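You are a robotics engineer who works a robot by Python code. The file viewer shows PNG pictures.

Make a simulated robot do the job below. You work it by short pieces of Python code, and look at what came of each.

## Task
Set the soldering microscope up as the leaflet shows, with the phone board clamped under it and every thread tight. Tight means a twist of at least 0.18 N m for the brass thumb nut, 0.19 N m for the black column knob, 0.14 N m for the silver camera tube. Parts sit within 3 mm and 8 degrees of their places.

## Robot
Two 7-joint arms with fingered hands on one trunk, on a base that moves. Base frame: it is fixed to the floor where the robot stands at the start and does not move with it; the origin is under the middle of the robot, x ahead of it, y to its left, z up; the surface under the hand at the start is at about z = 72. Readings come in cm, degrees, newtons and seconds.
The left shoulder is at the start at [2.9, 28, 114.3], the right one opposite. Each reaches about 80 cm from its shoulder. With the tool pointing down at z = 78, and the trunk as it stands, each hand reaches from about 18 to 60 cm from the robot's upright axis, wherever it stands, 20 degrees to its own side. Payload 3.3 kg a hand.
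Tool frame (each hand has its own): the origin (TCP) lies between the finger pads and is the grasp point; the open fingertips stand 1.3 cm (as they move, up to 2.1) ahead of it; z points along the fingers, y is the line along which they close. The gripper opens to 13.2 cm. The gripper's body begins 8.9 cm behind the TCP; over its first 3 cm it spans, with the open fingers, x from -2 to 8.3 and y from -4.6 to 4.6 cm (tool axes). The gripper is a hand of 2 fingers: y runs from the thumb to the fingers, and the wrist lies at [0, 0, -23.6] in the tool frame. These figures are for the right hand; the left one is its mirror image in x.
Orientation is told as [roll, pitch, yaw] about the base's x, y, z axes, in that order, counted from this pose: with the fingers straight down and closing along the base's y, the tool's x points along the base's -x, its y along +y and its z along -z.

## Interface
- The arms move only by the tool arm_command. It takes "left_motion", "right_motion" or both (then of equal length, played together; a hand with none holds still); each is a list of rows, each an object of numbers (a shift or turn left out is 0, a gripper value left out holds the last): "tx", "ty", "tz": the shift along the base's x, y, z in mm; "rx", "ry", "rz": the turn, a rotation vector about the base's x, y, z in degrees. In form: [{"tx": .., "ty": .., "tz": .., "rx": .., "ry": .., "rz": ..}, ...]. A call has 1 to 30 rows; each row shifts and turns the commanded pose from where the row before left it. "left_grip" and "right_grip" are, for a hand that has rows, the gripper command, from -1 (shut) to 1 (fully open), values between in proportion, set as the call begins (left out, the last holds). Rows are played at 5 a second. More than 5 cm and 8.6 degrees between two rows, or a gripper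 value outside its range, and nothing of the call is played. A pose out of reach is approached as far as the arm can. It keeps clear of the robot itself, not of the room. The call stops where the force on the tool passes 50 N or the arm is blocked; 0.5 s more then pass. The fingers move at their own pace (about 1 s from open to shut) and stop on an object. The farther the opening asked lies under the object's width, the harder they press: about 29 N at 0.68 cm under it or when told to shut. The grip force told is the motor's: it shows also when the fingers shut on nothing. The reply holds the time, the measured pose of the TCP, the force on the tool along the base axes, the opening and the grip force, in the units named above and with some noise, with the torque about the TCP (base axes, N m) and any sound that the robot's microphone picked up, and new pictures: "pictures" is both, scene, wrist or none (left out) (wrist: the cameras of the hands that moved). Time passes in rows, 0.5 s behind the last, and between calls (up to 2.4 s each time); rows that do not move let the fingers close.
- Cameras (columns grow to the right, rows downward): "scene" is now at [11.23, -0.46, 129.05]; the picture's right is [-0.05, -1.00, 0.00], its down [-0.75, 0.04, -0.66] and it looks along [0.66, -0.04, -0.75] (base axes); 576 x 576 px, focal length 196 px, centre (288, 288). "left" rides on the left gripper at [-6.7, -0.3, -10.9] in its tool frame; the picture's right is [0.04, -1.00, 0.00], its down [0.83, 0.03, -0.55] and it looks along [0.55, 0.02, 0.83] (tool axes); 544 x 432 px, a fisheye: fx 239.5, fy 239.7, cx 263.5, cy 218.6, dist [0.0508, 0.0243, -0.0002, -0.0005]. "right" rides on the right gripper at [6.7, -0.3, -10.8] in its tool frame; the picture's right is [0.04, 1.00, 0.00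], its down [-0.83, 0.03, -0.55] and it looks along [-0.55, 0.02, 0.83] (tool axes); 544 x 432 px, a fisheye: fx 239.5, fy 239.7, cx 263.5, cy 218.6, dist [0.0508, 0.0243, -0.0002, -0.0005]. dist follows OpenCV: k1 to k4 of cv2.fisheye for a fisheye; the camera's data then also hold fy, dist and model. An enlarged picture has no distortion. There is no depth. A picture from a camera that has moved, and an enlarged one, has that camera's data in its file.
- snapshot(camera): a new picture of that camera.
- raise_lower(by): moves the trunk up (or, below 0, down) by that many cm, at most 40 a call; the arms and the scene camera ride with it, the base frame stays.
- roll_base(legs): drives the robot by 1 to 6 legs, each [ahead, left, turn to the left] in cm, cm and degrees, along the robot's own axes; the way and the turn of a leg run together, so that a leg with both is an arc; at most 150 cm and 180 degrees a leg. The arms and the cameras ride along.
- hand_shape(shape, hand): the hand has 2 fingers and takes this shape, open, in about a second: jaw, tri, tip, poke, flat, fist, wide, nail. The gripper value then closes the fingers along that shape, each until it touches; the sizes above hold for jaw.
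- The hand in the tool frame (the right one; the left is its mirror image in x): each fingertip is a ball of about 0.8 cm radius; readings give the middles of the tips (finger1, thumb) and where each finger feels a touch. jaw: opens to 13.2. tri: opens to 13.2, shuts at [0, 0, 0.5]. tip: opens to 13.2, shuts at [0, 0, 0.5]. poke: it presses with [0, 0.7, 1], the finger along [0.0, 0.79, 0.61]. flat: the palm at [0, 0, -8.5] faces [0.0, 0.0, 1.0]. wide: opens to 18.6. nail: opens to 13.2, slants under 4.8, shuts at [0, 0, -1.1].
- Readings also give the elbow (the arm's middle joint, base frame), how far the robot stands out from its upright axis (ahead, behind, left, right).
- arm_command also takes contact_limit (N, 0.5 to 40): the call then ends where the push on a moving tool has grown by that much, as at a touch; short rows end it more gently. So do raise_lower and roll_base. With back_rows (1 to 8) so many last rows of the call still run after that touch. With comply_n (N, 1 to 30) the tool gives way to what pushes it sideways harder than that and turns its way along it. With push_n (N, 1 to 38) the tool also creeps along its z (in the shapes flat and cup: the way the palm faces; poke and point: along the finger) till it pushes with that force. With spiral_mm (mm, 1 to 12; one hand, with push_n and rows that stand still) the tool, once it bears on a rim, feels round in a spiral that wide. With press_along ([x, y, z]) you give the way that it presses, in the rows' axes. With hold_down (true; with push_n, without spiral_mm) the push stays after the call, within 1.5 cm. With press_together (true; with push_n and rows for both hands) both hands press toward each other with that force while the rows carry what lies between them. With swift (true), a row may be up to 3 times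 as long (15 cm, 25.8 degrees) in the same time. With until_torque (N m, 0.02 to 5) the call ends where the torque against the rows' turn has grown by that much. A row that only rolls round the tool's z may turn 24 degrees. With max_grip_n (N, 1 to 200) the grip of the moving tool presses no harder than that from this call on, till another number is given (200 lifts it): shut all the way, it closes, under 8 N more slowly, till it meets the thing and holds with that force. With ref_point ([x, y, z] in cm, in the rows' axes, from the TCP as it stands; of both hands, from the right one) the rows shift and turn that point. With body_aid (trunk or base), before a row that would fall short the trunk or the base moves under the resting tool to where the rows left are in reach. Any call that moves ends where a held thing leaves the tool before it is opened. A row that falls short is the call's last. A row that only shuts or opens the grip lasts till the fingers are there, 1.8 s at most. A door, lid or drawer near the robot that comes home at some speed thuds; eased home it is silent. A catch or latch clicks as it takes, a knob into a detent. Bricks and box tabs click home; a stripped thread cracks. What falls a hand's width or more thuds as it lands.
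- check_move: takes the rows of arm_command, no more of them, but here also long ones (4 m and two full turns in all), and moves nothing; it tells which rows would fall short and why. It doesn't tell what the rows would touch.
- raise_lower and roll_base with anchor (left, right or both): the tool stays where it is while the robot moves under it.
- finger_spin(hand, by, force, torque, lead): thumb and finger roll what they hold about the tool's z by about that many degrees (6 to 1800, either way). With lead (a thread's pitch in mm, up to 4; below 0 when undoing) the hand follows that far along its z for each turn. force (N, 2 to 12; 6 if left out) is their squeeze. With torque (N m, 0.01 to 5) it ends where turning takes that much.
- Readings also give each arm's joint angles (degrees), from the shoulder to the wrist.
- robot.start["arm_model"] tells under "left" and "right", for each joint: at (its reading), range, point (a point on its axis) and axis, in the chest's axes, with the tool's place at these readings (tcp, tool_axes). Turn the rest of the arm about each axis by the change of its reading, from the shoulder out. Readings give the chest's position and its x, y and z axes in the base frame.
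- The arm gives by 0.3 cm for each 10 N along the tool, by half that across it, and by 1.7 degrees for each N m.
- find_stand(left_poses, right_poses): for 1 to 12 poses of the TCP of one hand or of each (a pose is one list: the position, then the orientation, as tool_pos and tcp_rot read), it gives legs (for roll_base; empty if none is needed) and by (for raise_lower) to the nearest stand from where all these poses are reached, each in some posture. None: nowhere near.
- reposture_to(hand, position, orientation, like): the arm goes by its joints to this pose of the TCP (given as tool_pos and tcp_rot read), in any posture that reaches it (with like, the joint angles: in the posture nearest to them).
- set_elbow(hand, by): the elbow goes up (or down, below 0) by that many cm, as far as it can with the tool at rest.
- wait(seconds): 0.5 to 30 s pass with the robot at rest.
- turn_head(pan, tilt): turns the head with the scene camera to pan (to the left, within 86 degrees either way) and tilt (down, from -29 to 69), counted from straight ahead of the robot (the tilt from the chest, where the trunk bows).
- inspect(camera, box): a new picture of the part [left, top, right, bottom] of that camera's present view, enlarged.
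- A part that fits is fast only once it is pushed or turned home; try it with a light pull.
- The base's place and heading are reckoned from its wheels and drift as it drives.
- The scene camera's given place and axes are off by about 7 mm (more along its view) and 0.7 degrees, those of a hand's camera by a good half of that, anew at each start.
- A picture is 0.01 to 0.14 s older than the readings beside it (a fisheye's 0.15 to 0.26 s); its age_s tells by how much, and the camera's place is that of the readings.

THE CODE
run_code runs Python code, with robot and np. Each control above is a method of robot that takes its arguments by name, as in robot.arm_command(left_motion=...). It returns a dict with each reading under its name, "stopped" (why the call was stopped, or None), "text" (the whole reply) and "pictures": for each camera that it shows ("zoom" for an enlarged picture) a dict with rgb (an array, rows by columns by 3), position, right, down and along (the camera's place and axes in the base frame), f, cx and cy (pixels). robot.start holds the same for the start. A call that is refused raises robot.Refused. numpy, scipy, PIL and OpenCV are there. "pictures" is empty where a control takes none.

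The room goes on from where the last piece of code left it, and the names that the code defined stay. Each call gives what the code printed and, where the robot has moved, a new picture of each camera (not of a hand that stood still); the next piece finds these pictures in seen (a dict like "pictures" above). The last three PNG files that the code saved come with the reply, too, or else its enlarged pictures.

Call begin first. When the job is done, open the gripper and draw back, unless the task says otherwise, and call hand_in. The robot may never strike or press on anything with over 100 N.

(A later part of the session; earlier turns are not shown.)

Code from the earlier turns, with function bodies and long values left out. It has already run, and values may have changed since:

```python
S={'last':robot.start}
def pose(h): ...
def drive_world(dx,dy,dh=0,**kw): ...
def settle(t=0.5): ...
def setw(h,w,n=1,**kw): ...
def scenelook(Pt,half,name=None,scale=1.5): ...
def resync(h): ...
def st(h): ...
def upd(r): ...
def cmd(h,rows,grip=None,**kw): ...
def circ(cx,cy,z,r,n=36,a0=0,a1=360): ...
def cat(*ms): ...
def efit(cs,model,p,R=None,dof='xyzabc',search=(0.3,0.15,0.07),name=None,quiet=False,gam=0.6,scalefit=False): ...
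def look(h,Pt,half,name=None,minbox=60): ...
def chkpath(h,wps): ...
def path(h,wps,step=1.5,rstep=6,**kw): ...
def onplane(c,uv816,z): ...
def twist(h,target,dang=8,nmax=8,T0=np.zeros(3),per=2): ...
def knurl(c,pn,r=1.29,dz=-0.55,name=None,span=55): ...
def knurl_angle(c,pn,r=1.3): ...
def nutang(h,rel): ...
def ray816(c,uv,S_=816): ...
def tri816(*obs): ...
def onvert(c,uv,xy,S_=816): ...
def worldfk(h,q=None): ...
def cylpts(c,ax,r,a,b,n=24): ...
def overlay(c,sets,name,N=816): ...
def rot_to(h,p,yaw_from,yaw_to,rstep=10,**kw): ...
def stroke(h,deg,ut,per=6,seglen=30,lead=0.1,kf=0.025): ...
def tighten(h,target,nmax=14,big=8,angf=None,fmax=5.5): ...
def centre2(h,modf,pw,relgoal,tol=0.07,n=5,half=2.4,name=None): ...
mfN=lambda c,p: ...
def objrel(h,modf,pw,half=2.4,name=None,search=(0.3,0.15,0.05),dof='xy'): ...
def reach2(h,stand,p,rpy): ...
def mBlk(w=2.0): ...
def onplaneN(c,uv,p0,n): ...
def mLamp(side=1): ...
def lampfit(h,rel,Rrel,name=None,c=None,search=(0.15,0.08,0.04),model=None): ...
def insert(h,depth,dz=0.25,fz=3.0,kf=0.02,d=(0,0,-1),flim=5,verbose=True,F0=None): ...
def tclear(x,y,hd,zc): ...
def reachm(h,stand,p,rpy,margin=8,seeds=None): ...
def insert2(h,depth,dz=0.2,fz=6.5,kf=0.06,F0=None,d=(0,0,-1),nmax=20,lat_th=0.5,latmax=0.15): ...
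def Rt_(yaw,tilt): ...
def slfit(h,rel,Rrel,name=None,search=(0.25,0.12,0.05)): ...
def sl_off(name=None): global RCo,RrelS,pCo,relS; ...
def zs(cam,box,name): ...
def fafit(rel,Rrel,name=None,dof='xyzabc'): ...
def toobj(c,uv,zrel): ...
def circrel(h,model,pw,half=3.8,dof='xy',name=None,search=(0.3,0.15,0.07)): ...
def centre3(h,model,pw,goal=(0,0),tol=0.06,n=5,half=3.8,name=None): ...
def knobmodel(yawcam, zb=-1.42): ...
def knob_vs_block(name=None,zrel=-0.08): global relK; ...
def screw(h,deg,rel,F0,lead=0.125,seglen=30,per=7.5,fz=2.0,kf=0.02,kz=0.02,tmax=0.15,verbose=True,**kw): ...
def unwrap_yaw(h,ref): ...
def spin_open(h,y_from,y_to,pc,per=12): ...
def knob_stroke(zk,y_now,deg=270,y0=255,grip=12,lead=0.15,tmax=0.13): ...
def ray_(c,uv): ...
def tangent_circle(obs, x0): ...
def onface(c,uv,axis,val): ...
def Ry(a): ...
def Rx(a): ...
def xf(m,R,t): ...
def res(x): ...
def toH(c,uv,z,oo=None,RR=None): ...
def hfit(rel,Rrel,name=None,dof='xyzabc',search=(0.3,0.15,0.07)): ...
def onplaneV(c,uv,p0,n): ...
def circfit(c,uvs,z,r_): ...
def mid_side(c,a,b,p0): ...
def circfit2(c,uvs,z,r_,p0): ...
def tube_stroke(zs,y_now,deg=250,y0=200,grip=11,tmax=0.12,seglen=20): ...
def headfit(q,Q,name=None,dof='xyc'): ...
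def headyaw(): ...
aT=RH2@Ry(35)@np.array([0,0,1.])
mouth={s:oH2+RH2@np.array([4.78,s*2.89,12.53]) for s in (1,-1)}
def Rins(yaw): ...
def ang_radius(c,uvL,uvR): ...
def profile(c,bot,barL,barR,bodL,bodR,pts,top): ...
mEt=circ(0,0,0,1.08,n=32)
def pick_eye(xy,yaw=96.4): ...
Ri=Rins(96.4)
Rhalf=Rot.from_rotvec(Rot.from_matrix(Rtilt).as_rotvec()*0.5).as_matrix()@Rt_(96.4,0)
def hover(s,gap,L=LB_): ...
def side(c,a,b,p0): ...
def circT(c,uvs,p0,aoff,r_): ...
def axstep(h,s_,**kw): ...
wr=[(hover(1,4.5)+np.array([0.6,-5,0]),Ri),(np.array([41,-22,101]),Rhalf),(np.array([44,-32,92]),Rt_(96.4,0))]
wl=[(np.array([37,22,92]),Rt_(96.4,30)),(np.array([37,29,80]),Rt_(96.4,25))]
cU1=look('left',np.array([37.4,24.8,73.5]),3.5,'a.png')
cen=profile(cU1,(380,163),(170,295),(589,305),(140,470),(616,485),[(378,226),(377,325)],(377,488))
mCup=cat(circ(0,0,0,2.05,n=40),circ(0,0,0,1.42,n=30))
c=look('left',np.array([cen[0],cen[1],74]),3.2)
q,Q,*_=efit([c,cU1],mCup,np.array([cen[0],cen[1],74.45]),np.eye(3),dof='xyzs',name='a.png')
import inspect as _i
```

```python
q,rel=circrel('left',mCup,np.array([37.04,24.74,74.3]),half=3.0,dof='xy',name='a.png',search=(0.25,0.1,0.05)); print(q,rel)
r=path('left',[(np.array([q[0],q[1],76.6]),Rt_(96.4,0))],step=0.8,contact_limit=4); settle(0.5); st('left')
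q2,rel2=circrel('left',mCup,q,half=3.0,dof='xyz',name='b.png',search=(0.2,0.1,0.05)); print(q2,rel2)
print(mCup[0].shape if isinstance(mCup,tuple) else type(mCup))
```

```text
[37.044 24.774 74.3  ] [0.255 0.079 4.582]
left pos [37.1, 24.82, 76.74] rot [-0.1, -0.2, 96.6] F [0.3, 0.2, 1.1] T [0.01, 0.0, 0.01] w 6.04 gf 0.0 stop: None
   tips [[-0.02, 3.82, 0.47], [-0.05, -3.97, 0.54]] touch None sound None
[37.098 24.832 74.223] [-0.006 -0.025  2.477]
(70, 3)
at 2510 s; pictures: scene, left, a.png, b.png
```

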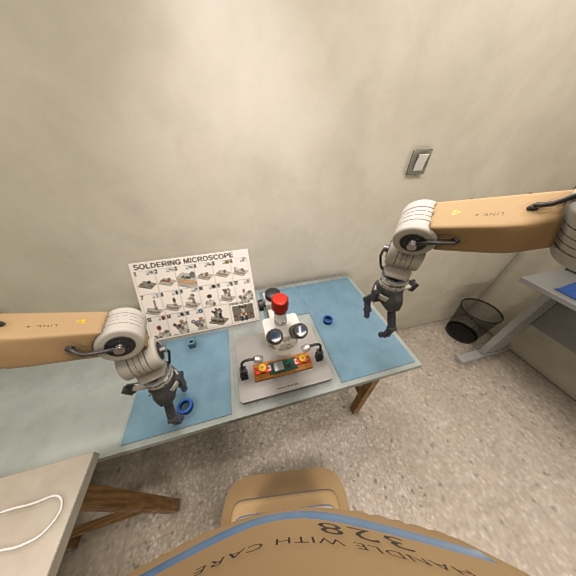

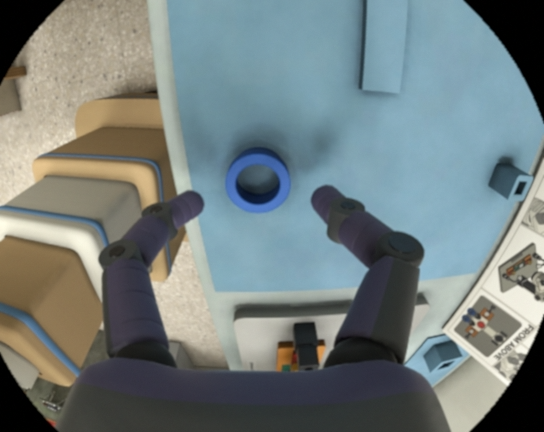

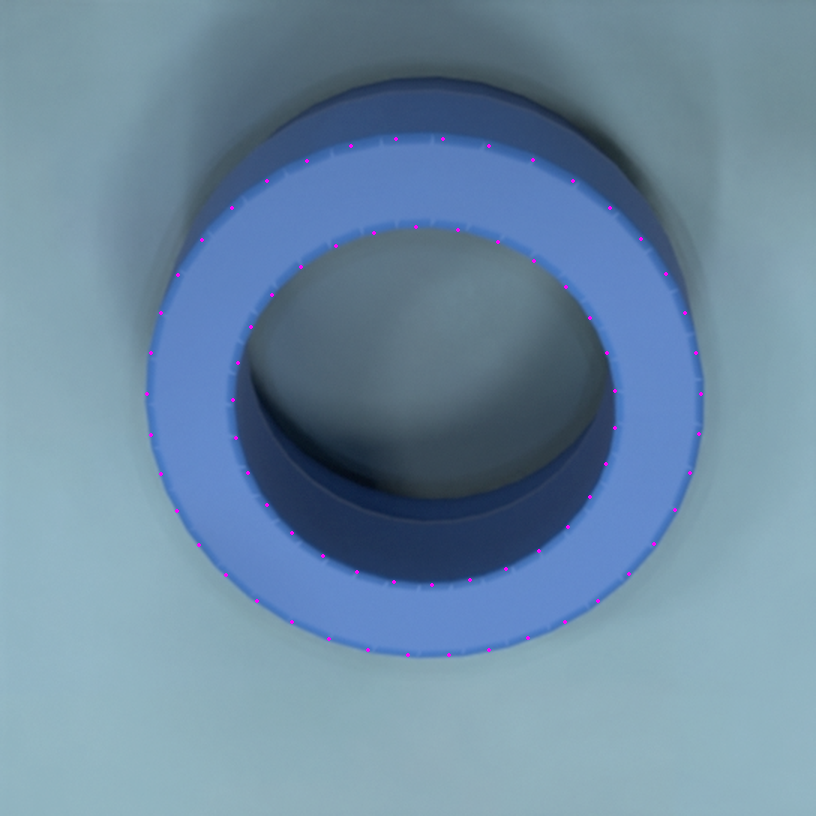

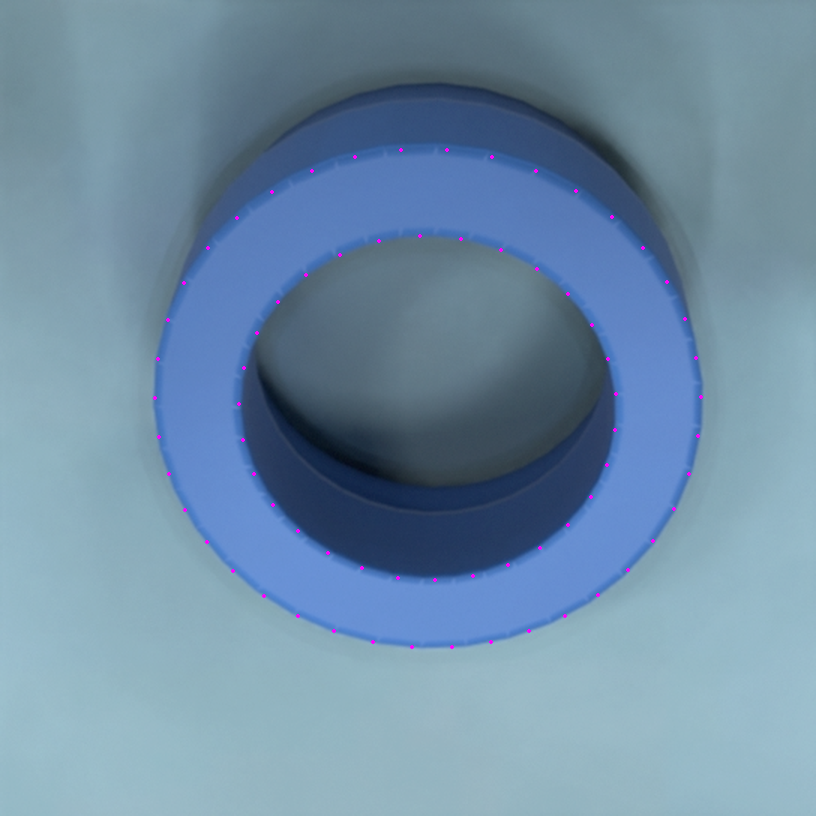

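```python
r=path('left',[(np.array([q2[0],q2[1],74.2]),Rt_(96.4,0))],step=0.6,contact_limit=4); settle(0.5); st('left')
q,rel=centre3('left',mCup,np.array([q2[0],q2[1],74.25]),goal=(0,0.05),tol=0.06,half=3.0,name='a.png')
st('left')
print(circrel('left',mCup,q,half=3.0,dof='xyz',name='b.png',search=(0.2,0.1,0.05)))
```

```text
left pos [37.0, 24.8, 74.33] rot [-0.1, -0.2, 96.6] F [-0.6, -0.4, -0.2] T [-0.01, 0.01, -0.01] w 6.04 gf 0.1 stop: None
   tips [[-0.02, 3.82, 0.47], [-0.05, -3.97, 0.54]] touch None sound None
 rel [0.02  0.001 0.03 ] obj [37.047 24.81  74.25 ]
left pos [37.0, 24.8, 74.33] rot [-0.1, -0.2, 96.6] F [-0.6, -0.4, -0.2] T [-0.01, 0.01, -0.01] w 6.04 gf 0.1 stop: None
   tips [[-0.02, 3.82, 0.47], [-0.05, -3.97, 0.54]] touch None sound None
(array([37.047, 24.866, 74.341]), array([-0.035, -0.005, -0.061]))
at 2512 s; pictures: scene, left, a.png, b.png
```

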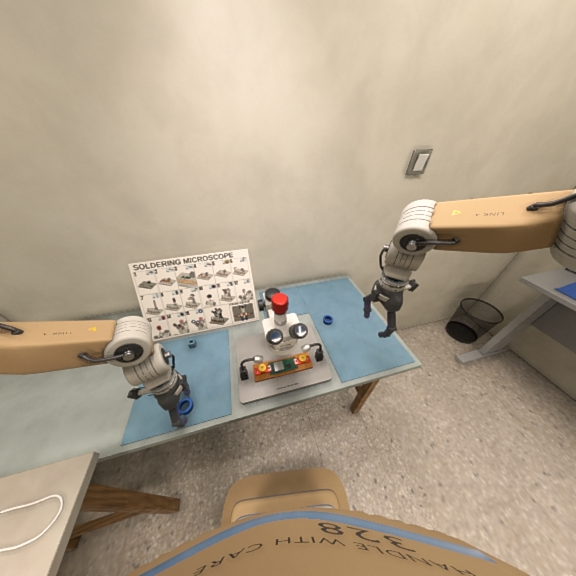

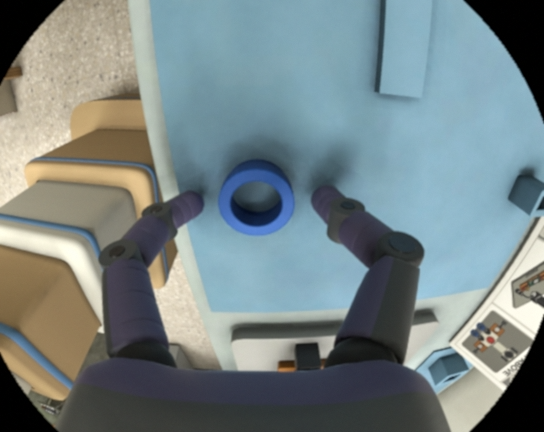

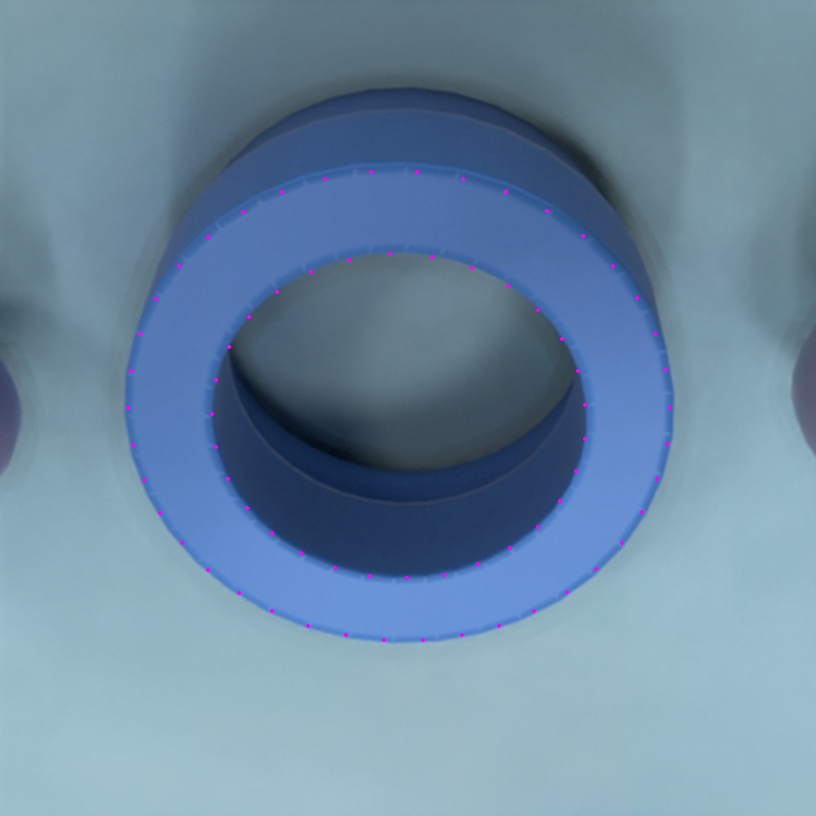

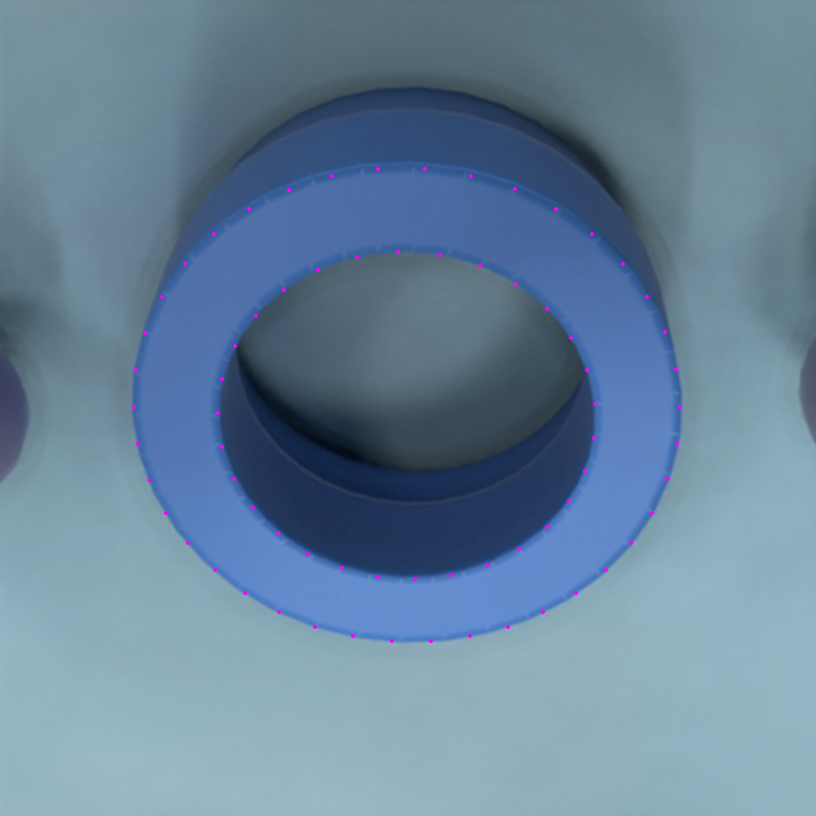

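```python
r=cmd('left',[{'tz':-0.8},{}]); 
setw('left',4.7,n=2); st('left'); r=cmd('left',[{}]*4,grip=-1,max_grip_n=16); st('left')
q2,relCL=circrel('left',mCup,q,half=3.0,dof='xyz',name='a.png',search=(0.2,0.1,0.05)); print(q2,relCL)
p,R=pose('left')
r=path('left',[(p+np.array([0,0,6]),R)],step=0.8); settle(0.5); st('left')
p,R=pose('left'); print(circrel('left',mCup,p+R@relCL,half=3.0,dof='xyz',name='b.png',search=(0.2,0.1,0.05)))
```

```text
left pos [37.02, 24.83, 73.99] rot [-0.1, -0.2, 96.6] F [-0.8, -0.1, -0.1] T [-0.02, 0.02, -0.03] w 4.65 gf 0.1 stop: None
   tips [[0.08, 3.11, 0.51], [0.02, -3.22, 0.49]] touch None sound None
left pos [37.02, 24.84, 73.98] rot [-0.1, -0.2, 96.6] F [0.8, 0.5, -0.3] T [0.02, 0.03, 0.02] w 3.57 gf 16.2 stop: None
   tips [[0.0, 2.53, 0.53], [0.0, -2.59, 0.38]] touch [[-0.02, 2.0, 0.49], [0.08, -2.04, 0.39]] sound None
[37.053 24.874 74.431] [-0.059 -0.012 -0.358]
left pos [37.01, 24.75, 80.06] rot [-0.1, -0.2, 96.6] F [0.3, 1.0, -0.1] T [-0.01, 0.0, 0.0] w 3.57 gf 16.3 stop: None
   tips [[0.0, 2.53, 0.53], [0.0, -2.59, 0.38]] touch [[-0.06, 1.98, 0.52], [0.17, -1.93, 0.44]] sound None
(array([37.028, 24.775, 80.324]), array([ 0.032, -0.006, -0.271]))
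at 2518 s; pictures: scene, left, a.png, b.png
```

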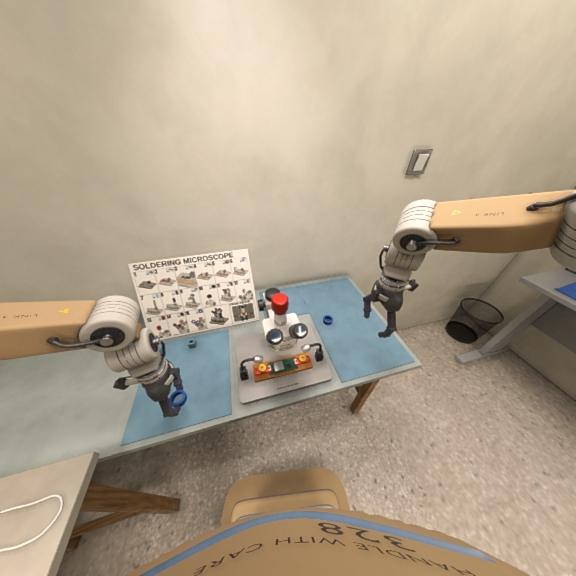

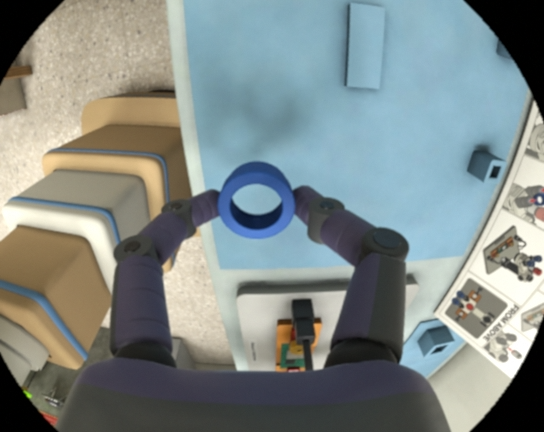

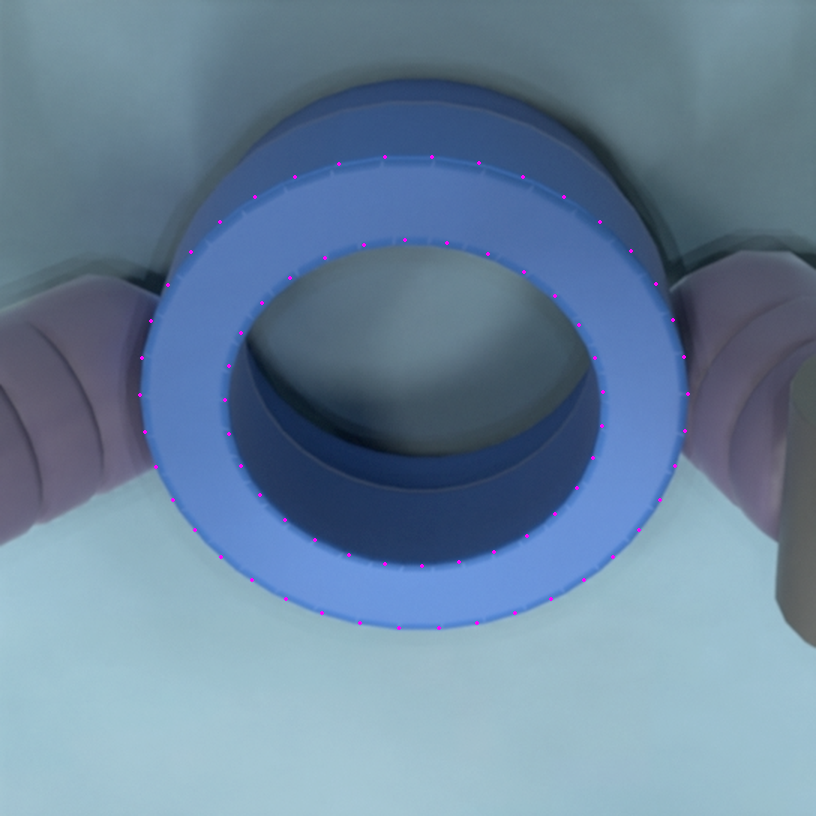

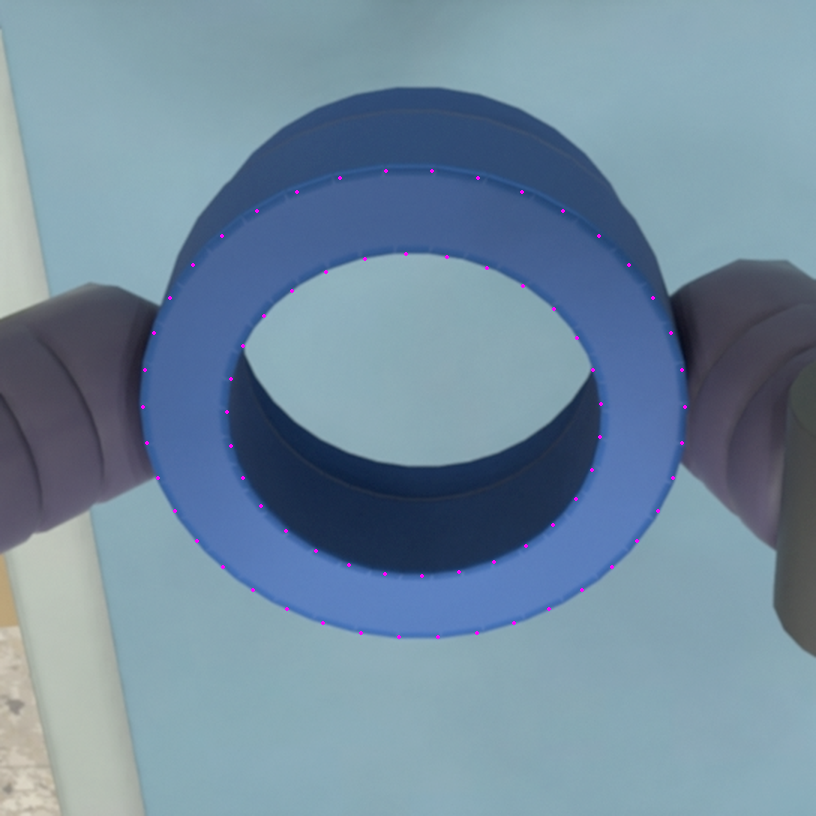

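```python
p,R=pose('left')
r=path('left',[(np.array([37,25,99.]),R)],step=1.5); settle(0.5); st('left')
for stand in [(-0.28,-0.29,-3.5,120.6),(-0.28,-8,-3.5,120.6),(-1,-8,-2,118),(0,-8,0,120),(0,-10,0,120),(-2,-10,-3.5,120.6),(0,-12,-3.5,120.6)]:
    print(stand)
    for gap in [-0.7,1.5,4]:
        print('   L',reachm('left',stand,mouth[-1]+aT*(2.85+1.65+gap),Ri),'  R',reachm('right',stand,mouth[1]+aT*(2.85+1.65+gap),Ri,seeds=[[-110,20,120,80,60,10,0],list(S['last'].get('right joints',[-110,20,120,80,60,10,0]))]))
print([k for k in S['last'].keys()])
```

```text
left pos [37.16, 25.03, 98.98] rot [-0.1, -0.2, 96.6] F [-0.8, 0.0, 0.2] T [0.01, -0.04, 0.01] w 3.59 gf 16.4 stop: None
   tips [[0.0, 2.53, 0.53], [0.0, -2.59, 0.38]] touch [[-0.11, 1.96, 0.49], [0.07, -2.01, 0.42]] sound None
(-0.28, -0.29, -3.5, 120.6)
   L ([127, -15, -103, 108, -76, 0, 41], 2.1)   R ([-58, -15, 139, 136, 76, 107, 34], 50.5)
   L ([131, -15, -101, 110, -76, 4, 42], 2.1)   R ([-58, -15, 139, 136, 76, 107, 34], 48.8)
   L ([136, -15, -98, 111, -76, 8, 44], 2.1)   R ([-58, -15, 139, 136, 76, 107, 34], 46.8)
(-0.28, -8, -3.5, 120.6)
   L ([131, -11, -107, 122, -76, -1, 50], 0.0)   R ([-58, -15, 139, 136, 42, 107, 4], 53.9)
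   L ([135, -11, -104, 124, -76, 3, 51], 0.0)   R ([-58, -15, 139, 136, 42, 107, 4], 52.3)
   L ([139, -10, -101, 125, -76, 8, 53], 0.0)   R ([-58, -15, 139, 136, 41, 107, 2], 50.5)
(-1, -8, -2, 118)
   L ([134, -9, -105, 119, -76, 2, 43], 0.0)   R ([-58, -15, 139, 136, 56, 107, 18], 53.0)
   L ([137, -9, -103, 120, -76, 6, 45], 0.0)   R ([-58, -15, 139, 136, 42, 107, 5], 51.5)
   L ([141, -8, -99, 121, -76, 11, 46], 0.0)   R ([-58, -15, 139, 136, 54, 107, 17], 49.7)
(0, -8, 0, 120)
   L ([131, -12, -106, 119, -76, -1, 45], 0.0)   R ([-58, -15, 139, 136, 57, 107, 21], 52.3)
   L ([135, -12, -103, 121, -76, 3, 47], 0.0)   R ([-58, -15, 139, 136, 57, 107, 20], 50.7)
   L ([139, -11, -99, 122, -76, 7, 48], 0.0)   R ([-58, -15, 139, 136, 57, 107, 20], 48.9)
(0, -10, 0, 120)
   L ([131, -9, -106, 124, -76, -2, 46], 0.0)   R ([-58, -15, 139, 136, 56, 107, 19], 53.4)
   L ([135, -8, -103, 125, -76, 2, 48], 0.0)   R ([-58, -15, 139, 136, 57, 107, 20], 51.8)
   L ([139, -8, -99, 127, -76, 6, 49], 0.0)   R ([-58, -15, 139, 136, 57, 107, 20], 50.1)
(-2, -10, -3.5, 120.6)
   L ([130, -6, -109, 124, -76, -4, 46], 0.0)   R ([-58, -15, 139, 136, 43, 107, 4], 56.3)
   L ([134, -6, -107, 126, -75, 0, 48], 0.0)   R ([-58, -15, 139, 136, 43, 107, 5], 54.7)
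   L ([137, -6, -103, 127, -76, 5, 49], 0.0)   R ([-58, -15, 139, 136, 55, 107, 16], 52.9)
(0, -12, -3.5, 120.6)
   L ([132, -5, -108, 132, -76, -4, 53], 0.0)   R ([-58, -15, 139, 136, 54, 107, 16], 56.0)
   L ([135, -4, -105, 134, -76, 1, 54], 0.0)   R ([-58, -15, 139, 136, 55, 107, 16], 54.4)
   L ([140, -4, -101, 135, -76, 6, 56], 0.0)   R ([-58, -15, 139, 136, 56, 107, 17], 52.6)
['stopped', 'text', 'time_s', 'left_tool_pos', 'left_tcp_rot', 'left_contact_force', 'left_mean force', 'left_ft_torque', 'left_gripper_width', 'left_grasp_force', 'left_shape', 'left_fingertips', 'left_touch', 'left_joint angles', 'left_elbow', 'right_tool_pos', 'right_tcp_rot', 'right_contact_force', 'right_mean force', 'right_ft_torque', 'right_gripper_width', 'right_grasp_force', 'right_shape', 'right_fingertips', 'right_joint angles', 'right_elbow', 'trunk travel left (down, up)', 'robot x, y, heading', 'stands out', 'chest position', 'chest axes', 'head pan, tilt', 'pictures']
at 2521 s; pictures: scene, left
```

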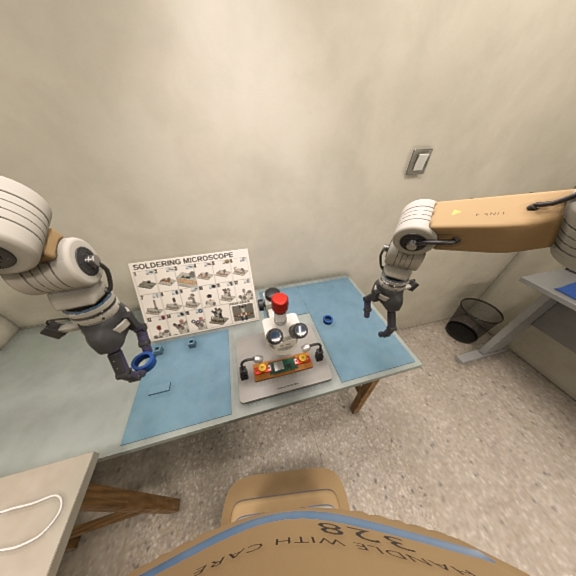

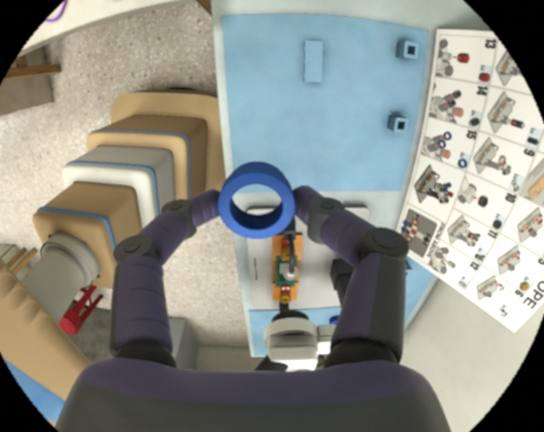

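```python
jr=list(S['last']['right_joint angles']); print(jr,S['last']['left_joint angles'])
for stand in [(-0.28,-0.29,-3.5,120.6),(-0.28,-8,-3.5,120.6),(0,-8,0,120.6),(0,-9,-3.5,120.6)]:
    print(stand)
    for gap in [-0.7,4]:
        print('  R',reachm('right',stand,mouth[1]+aT*(2.85+1.65+gap),Ri,seeds=[jr,[110,20,-120,80,-60,10,0]]))
    print('  Rside',reachm('right',stand,(37,-19,96.8),Rt_(95.5,-35),seeds=[jr]))
for stand in [(0,-8,-3.5,120.6),(4,-8,-3.5,120.6),(8,-8,-3.5,120.6),(10,-8,-3.5,120.6),(12,-8,-3.5,120.6),(4,-8,-3.5,115)]:
    print(stand,reachm('right',stand,(62,-26.3,74),Rt_(96.4,0),seeds=[jr]),reachm('right',stand,(62,-26.3,82),Rt_(96.4,0),seeds=[jr]),tclear(*stand))
print(S['last']['stands out'])
```

```text
[112.8, 25.8, -126.9, 82.2, -65.6, 22.1, -45.2] [126.7, 37.8, -117.7, 117.1, -73.5, 21.8, -4.1]
(-0.28, -0.29, -3.5, 120.6)
  R ([125, 0, -106, 126, -72, -12, 27], 0.0)
  R ([134, 1, -100, 132, -73, -4, 32], 0.0)
  Rside ([105, 45, -109, 103, -50, 30, -32], 0.0)
(-0.28, -8, -3.5, 120.6)
  R ([125, -14, -103, 110, -74, -8, 25], 0.0)
  R ([133, -13, -97, 115, -74, -1, 30], 0.0)
  Rside ([101, 34, -104, 103, -48, 23, -22], 0.0)
(0, -8, 0, 120.6)
  R ([125, -12, -103, 114, -75, -8, 31], 0.0)
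  R ([133, -11, -97, 119, -76, 0, 35], 0.0)
  Rside ([102, 40, -105, 109, -47, 21, -19], 0.0)
(0, -9, -3.5, 120.6)
  R ([123, -15, -101, 108, -76, -9, 24], 0.2)
  R ([133, -15, -97, 114, -75, 0, 30], 0.0)
  Rside ([101, 33, -104, 104, -47, 22, -20], 0.0)
(0, -8, -3.5, 120.6) ([78, -7, -139, 23, -37, 31, -41], 8.5) ([83, -11, -139, 16, -48, 40, -47], 7.0) 22.420913535207156
(4, -8, -3.5, 120.6) ([74, -11, -139, 15, -44, 34, -47], 5.9) ([88, -8, -139, 30, -47, 36, -42], 4.5) 18.440003935279833
(8, -8, -3.5, 120.6) ([73, -13, -139, 13, -50, 36, -50], 3.5) ([87, -10, -139, 28, -54, 39, -46], 2.2) 14.459094335352507
(10, -8, -3.5, 120.6) ([73, -14, -139, 12, -53, 36, -52], 2.3) ([87, -11, -139, 28, -57, 39, -47], 1.0) 12.468639535388846
(12, -8, -3.5, 120.6) ([73, -14, -139, 14, -55, 36, -52], 1.2) ([89, -9, -138, 35, -57, 37, -45], 0.0) 10.478184735425184
(4, -8, -3.5, 115) ([83, -10, -139, 22, -49, 36, -46], 4.8) ([95, -7, -139, 34, -51, 39, -42], 3.9) 18.440003935279833
[53.4, 29.6, 50.9, 46.3]
at 2521 s; pictures: none, as the robot has not moved
```

```python
r=drive_world(0,-7.8); resync('left'); resync('right'); st('left'); st('right')
r=path('right',[(np.array([40,-26,96.]),Rt_(96,-15)),(np.array([37,-19,97.]),Rt_(95.5,-35))],step=1.5); settle(0.6); st('right')
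c=look('right',(mouth[1]+mouth[-1])/2+aT*2,8,name='a.png')
```

```text
base [-0.23, -7.95, -3.5] None [0.78, -8.44, 120.41]
left pos [37.14, 16.69, 99.09] rot [-0.1, -0.3, 96.5] F [-0.1, -0.1, 0.4] T [-0.01, -0.01, -0.04] w 3.59 gf 16.0 stop: None
   tips [[0.0, 2.53, 0.53], [0.0, -2.59, 0.38]] touch [[-0.13, 1.91, 0.35], [0.09, -2.02, 0.36]] sound None
right pos [44.16, -40.13, 91.83] rot [0.0, 0.1, 96.5] F [-0.1, -0.4, -0.3] T [0.02, 0.02, 0.0] w 5.44 gf 0.1 stop: None
   tips [[0.04, 3.53, 0.49], [-0.03, -3.6, 0.53]] touch None sound None
right pos [37.07, -18.9, 97.24] rot [0.2, -34.9, 95.3] F [-0.1, -0.4, 0.1] T [0.0, 0.0, -0.02] w 5.44 gf 0.0 stop: None
   tips [[0.04, 3.53, 0.49], [-0.03, -3.6, 0.53]] touch None sound None
at 2527 s; pictures: scene, right, left, a.png
```

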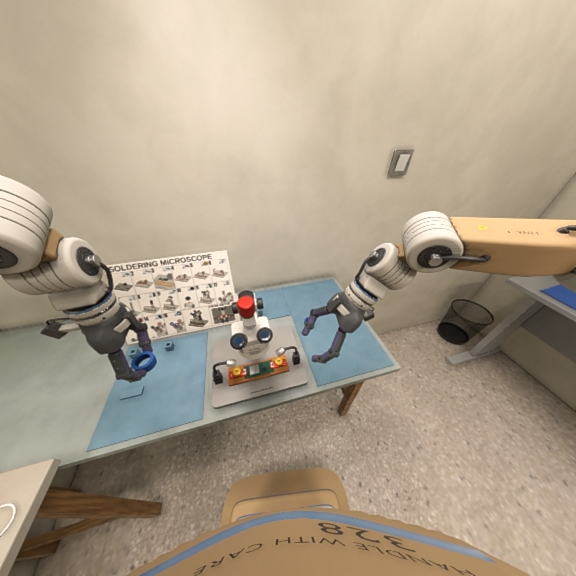

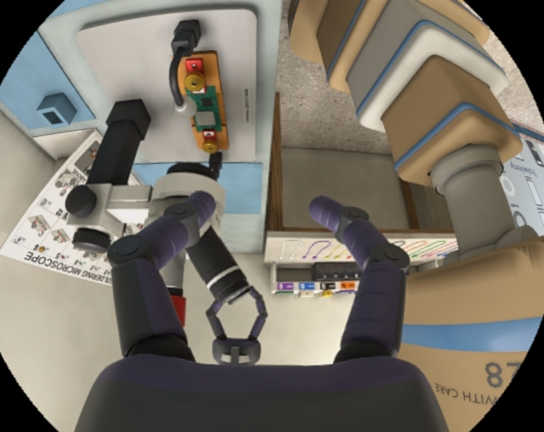

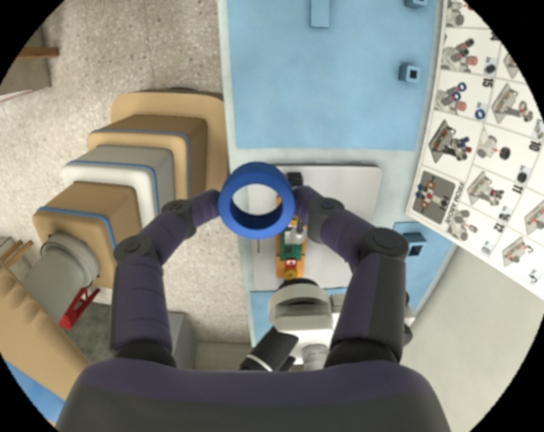

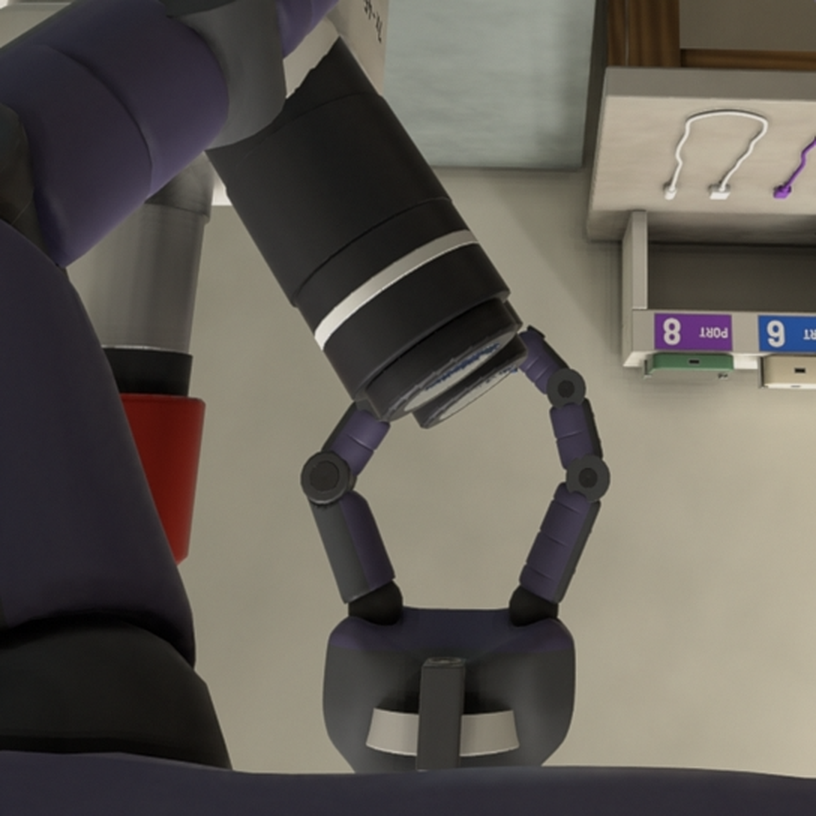

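```python
LC=2.85+1.65
hv=hover(-1,3.0,LC); print(hv)
r=path('left',[(np.array([37.5,11,103.]),Rhalf),(hv+np.array([-0.6,5,0]),Ri)],step=1.2,rstep=5); settle(0.6); st('left')
c=look('left',mouth[-1]+aT*2.85,5,name='a.png')
print(S['last']['left_joint angles'],S['last']['chest position'])
```

```text
[ 34.795  -2.995 105.089]
left hand would fall short: row 2 (row 2: the arm would meet the robot's body; short by 1.4 cm and 3.0 degrees; the last pose is in reach with the trunk moved by -5.0 cm; with body_aid the robot looks for a place from which the rows are in reach)
left fingertips at the last pose, as now bent (base frame): [[32.5, 1.8, 103.3], [36.5, 2.2, 106.4]]
Traceback (most recent call last):
  File "code308", line 3, in <module>
    r=path('left',[(np.array([37.5,11,103.]),Rhalf),(hv+np.array([-0.6,5,0]),Ri)],step=1.2,rstep=5); settle(0.6); st('left')
  File "code108", line 3, in path
    if not t.startswith('every row'): print(t[:500]); raise RuntimeError('unreachable')
                                                      ^^^^^^^^^^^^^^^^^^^^^^^^^^^^^^^^^
RuntimeError: unreachable
at 2527 s; pictures: scene
```

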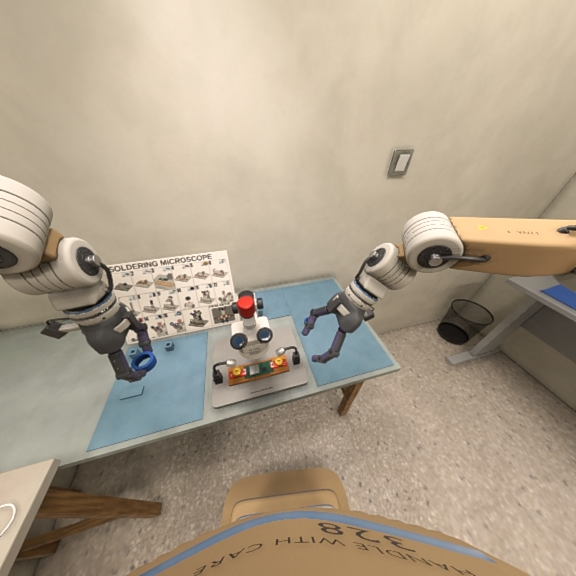

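```python
for gap in [3,2,1.5,0.5,-0.7]:
    for dy in [5,0]:
        h_=hover(-1,gap,LC)+np.array([-0.12*dy,dy,0])
        n,t=chkpath('left',[(np.array([37.5,11,103.]),Rhalf),(hover(-1,1.5,LC)+np.array([-0.6,5,0]),Ri),(h_,Ri)])
        print(gap,dy,t[:260].replace('\n',' '))
print(S['last']['trunk travel left (down, up)'])
```

```text
3 5 left hand would fall short: row 2, 3 (row 2: the arm would meet the robot's body; short by 0.8 cm and 2.0 degrees; the last pose is in reach with the trunk moved by -5.0 cm; with body_aid the robot looks for a place from which the rows are in reach) left finge
3 0 left hand would fall short: row 2, 3 (row 2: the arm would meet the robot's body; short by 0.8 cm and 2.0 degrees; the last pose is in reach with the trunk moved by -5.0 cm; with body_aid the robot looks for a place from which the rows are in reach) left finge
2 5 left hand would fall short: row 2, 3 (row 2: the arm would meet the robot's body; short by 0.8 cm and 2.0 degrees; the last pose is in reach with the trunk moved by -5.0 cm; with body_aid the robot looks for a place from which the rows are in reach) left finge
2 0 left hand would fall short: row 2, 3 (row 2: the arm would meet the robot's body; short by 0.8 cm and 2.0 degrees; the last pose is in reach with the trunk moved by -5.0 cm; with body_aid the robot looks for a place from which the rows are in reach) left finge
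1.5 5 left hand would fall short: row 2, 3 (row 2: the arm would meet the robot's body; short by 0.8 cm and 2.0 degrees; the last pose is in reach with the trunk moved by -5.0 cm; with body_aid the robot looks for a place from which the rows are in reach) left finge
1.5 0 left hand would fall short: row 2, 3 (row 2: the arm would meet the robot's body; short by 0.8 cm and 2.0 degrees; the last pose is in reach with the trunk moved by -5.0 cm; with body_aid the robot looks for a place from which the rows are in reach) left finge
0.5 5 left hand would fall short: row 2, 3 (row 2: the arm would meet the robot's body; short by 0.8 cm and 2.0 degrees; the last pose is in reach with the trunk moved by -5.0 cm; with body_aid the robot looks for a place from which the rows are in reach) left finge
0.5 0 left hand would fall short: row 2, 3 (row 2: the arm would meet the robot's body; short by 0.8 cm and 2.0 degrees; another posture of the arm reaches the last pose; with body_aid the robot looks for a place from which the rows are in reach) left fingertips at 
-0.7 5 left hand would fall short: row 2 (row 2: the arm would meet the robot's body; short by 0.8 cm and 2.0 degrees; another posture of the arm reaches the last pose; with body_aid the robot looks for a place from which the rows are in reach) left fingertips at the
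-0.7 0 left hand would fall short: row 2 (row 2: the arm would meet the robot's body; short by 0.8 cm and 2.0 degrees; another posture of the arm reaches the last pose; with body_aid the robot looks for a place from which the rows are in reach) left fingertips at the
[-48.6, 27.5]
at 2527 s; pictures: scene
```

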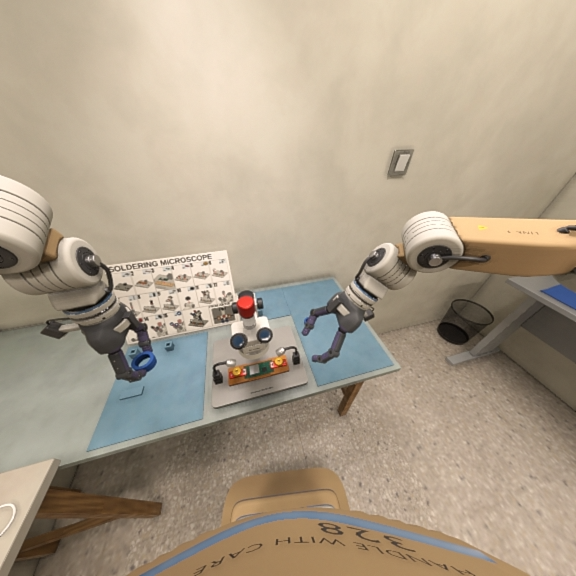

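```python
r=upd(robot.raise_lower(by=-5,anchor='both')); print(r['stopped'],r['chest position'],r['chest axes']); resync('left'); resync('right'); st('left'); st('right')
for gap in [3,2,0.5,-0.7]:
    for dy in [5,0]:
        h_=hover(-1,gap,LC)+np.array([-0.12*dy,dy,0])
        n,t=chkpath('left',[(np.array([37.5,11,103.]),Rhalf),(hover(-1,2,LC)+np.array([-0.6,5,0]),Ri),(h_,Ri)])
        print(gap,dy,t[:260].replace('\n',' '))
```

```text
None [0.93, -8.43, 115.71] [[0.9972, -0.0623, -0.0408], [0.0623, 0.9981, -0.0002], [0.0407, -0.0023, 0.9992]]
left pos [37.08, 16.87, 99.0] rot [-0.1, -0.2, 96.6] F [0.0, 0.2, -0.2] T [0.0, -0.01, -0.03] w 3.59 gf 16.0 stop: None
   tips [[0.0, 2.53, 0.53], [0.0, -2.59, 0.38]] touch [[-0.05, 1.94, 0.44], [0.08, -2.03, 0.42]] sound None
right pos [37.05, -18.85, 97.24] rot [0.1, -35.0, 95.3] F [0.6, 0.1, 0.1] T [-0.04, -0.05, 0.0] w 5.44 gf 0.0 stop: None
   tips [[0.04, 3.53, 0.49], [-0.03, -3.6, 0.53]] touch None sound None
3 5 every row is in reach left fingertips at the last pose, as now bent (base frame): [[32.5, 1.8, 103.3], [36.6, 2.2, 106.4]]
3 0 every row is in reach left fingertips at the last pose, as now bent (base frame): [[33.1, -3.2, 103.3], [37.2, -2.8, 106.4]]
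2 5 every row is in reach left fingertips at the last pose, as now bent (base frame): [[33.1, 1.8, 102.5], [37.1, 2.3, 105.5]]
2 0 every row is in reach left fingertips at the last pose, as now bent (base frame): [[33.7, -3.2, 102.5], [37.7, -2.7, 105.5]]
0.5 5 every row is in reach left fingertips at the last pose, as now bent (base frame): [[34.0, 1.9, 101.3], [38.0, 2.4, 104.3]]
0.5 0 every row is in reach left fingertips at the last pose, as now bent (base frame): [[34.6, -3.1, 101.3], [38.6, -2.6, 104.3]]
-0.7 5 every row is in reach left fingertips at the last pose, as now bent (base frame): [[34.7, 2.0, 100.3], [38.7, 2.5, 103.4]]
-0.7 0 every row is in reach left fingertips at the last pose, as now bent (base frame): [[35.3, -3.0, 100.3], [39.3, -2.5, 103.4]]
at 2528 s; pictures: scene
```

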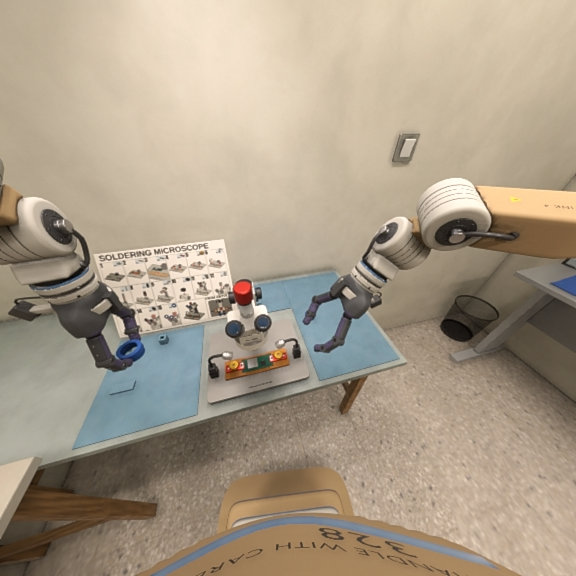

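```python
r=path('left',[(np.array([37.5,11,103.]),Rhalf),(hover(-1,2.5,LC)+np.array([-0.6,5,0]),Ri)],step=1.2,rstep=5); settle(0.6); st('left')
c=look('left',mouth[-1]+aT*2.85,5,name='a.png')
print(S['last']['left_joint angles'],S['last']['chest position'])
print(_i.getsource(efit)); print(mEt.shape, np.unique(np.round(np.c_[np.hypot(mEt[:,0],mEt[:,1]),mEt[:,2]],2),axis=0))
```

```text
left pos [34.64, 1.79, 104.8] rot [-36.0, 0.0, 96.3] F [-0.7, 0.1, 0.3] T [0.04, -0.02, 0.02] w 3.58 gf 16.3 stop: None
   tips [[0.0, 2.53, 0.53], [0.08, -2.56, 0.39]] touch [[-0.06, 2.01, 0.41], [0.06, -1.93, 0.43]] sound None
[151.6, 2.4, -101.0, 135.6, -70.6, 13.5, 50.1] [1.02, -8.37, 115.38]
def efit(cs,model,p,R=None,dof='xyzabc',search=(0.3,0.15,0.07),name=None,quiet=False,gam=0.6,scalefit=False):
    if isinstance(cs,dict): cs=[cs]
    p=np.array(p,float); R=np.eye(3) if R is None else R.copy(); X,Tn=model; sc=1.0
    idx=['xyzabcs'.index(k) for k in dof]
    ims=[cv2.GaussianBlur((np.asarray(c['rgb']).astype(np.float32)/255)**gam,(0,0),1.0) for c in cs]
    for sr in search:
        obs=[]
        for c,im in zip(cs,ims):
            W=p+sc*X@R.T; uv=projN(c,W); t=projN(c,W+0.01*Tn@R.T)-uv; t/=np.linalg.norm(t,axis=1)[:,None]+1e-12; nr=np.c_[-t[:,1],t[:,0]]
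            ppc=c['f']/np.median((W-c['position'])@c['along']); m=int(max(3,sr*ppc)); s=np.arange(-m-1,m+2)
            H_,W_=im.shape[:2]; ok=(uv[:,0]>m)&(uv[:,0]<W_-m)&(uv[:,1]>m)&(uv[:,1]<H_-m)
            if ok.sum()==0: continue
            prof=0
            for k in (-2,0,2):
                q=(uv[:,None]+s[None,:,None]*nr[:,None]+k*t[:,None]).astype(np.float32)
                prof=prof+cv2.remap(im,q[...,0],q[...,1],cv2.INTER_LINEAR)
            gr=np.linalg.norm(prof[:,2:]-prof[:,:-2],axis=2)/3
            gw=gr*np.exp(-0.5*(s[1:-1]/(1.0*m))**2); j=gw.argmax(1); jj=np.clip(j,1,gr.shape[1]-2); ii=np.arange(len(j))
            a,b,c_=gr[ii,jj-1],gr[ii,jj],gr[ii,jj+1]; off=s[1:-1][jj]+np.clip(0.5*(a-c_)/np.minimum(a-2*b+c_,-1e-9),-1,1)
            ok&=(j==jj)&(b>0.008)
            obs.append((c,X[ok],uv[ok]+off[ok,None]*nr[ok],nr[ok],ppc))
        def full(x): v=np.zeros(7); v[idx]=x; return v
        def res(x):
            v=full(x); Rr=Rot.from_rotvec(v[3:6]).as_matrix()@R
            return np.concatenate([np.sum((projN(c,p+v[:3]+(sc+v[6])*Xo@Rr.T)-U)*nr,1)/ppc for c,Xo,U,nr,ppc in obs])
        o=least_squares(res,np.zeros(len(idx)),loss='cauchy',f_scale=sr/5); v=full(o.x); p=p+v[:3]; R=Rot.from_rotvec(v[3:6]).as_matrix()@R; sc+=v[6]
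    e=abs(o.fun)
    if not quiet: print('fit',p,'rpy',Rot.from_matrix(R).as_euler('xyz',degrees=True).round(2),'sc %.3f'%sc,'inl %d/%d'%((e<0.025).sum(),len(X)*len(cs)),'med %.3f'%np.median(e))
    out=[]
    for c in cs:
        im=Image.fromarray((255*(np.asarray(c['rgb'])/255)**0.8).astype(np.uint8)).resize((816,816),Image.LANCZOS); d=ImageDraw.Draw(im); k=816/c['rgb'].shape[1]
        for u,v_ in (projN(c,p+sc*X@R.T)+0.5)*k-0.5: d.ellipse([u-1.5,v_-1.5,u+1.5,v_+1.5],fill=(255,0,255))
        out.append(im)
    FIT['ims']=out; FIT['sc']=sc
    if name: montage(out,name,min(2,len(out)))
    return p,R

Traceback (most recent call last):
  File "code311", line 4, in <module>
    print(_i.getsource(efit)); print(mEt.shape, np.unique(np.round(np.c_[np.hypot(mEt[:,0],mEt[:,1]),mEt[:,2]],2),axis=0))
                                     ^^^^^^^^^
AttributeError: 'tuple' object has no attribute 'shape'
at 2532 s; pictures: scene, left, a.png
```

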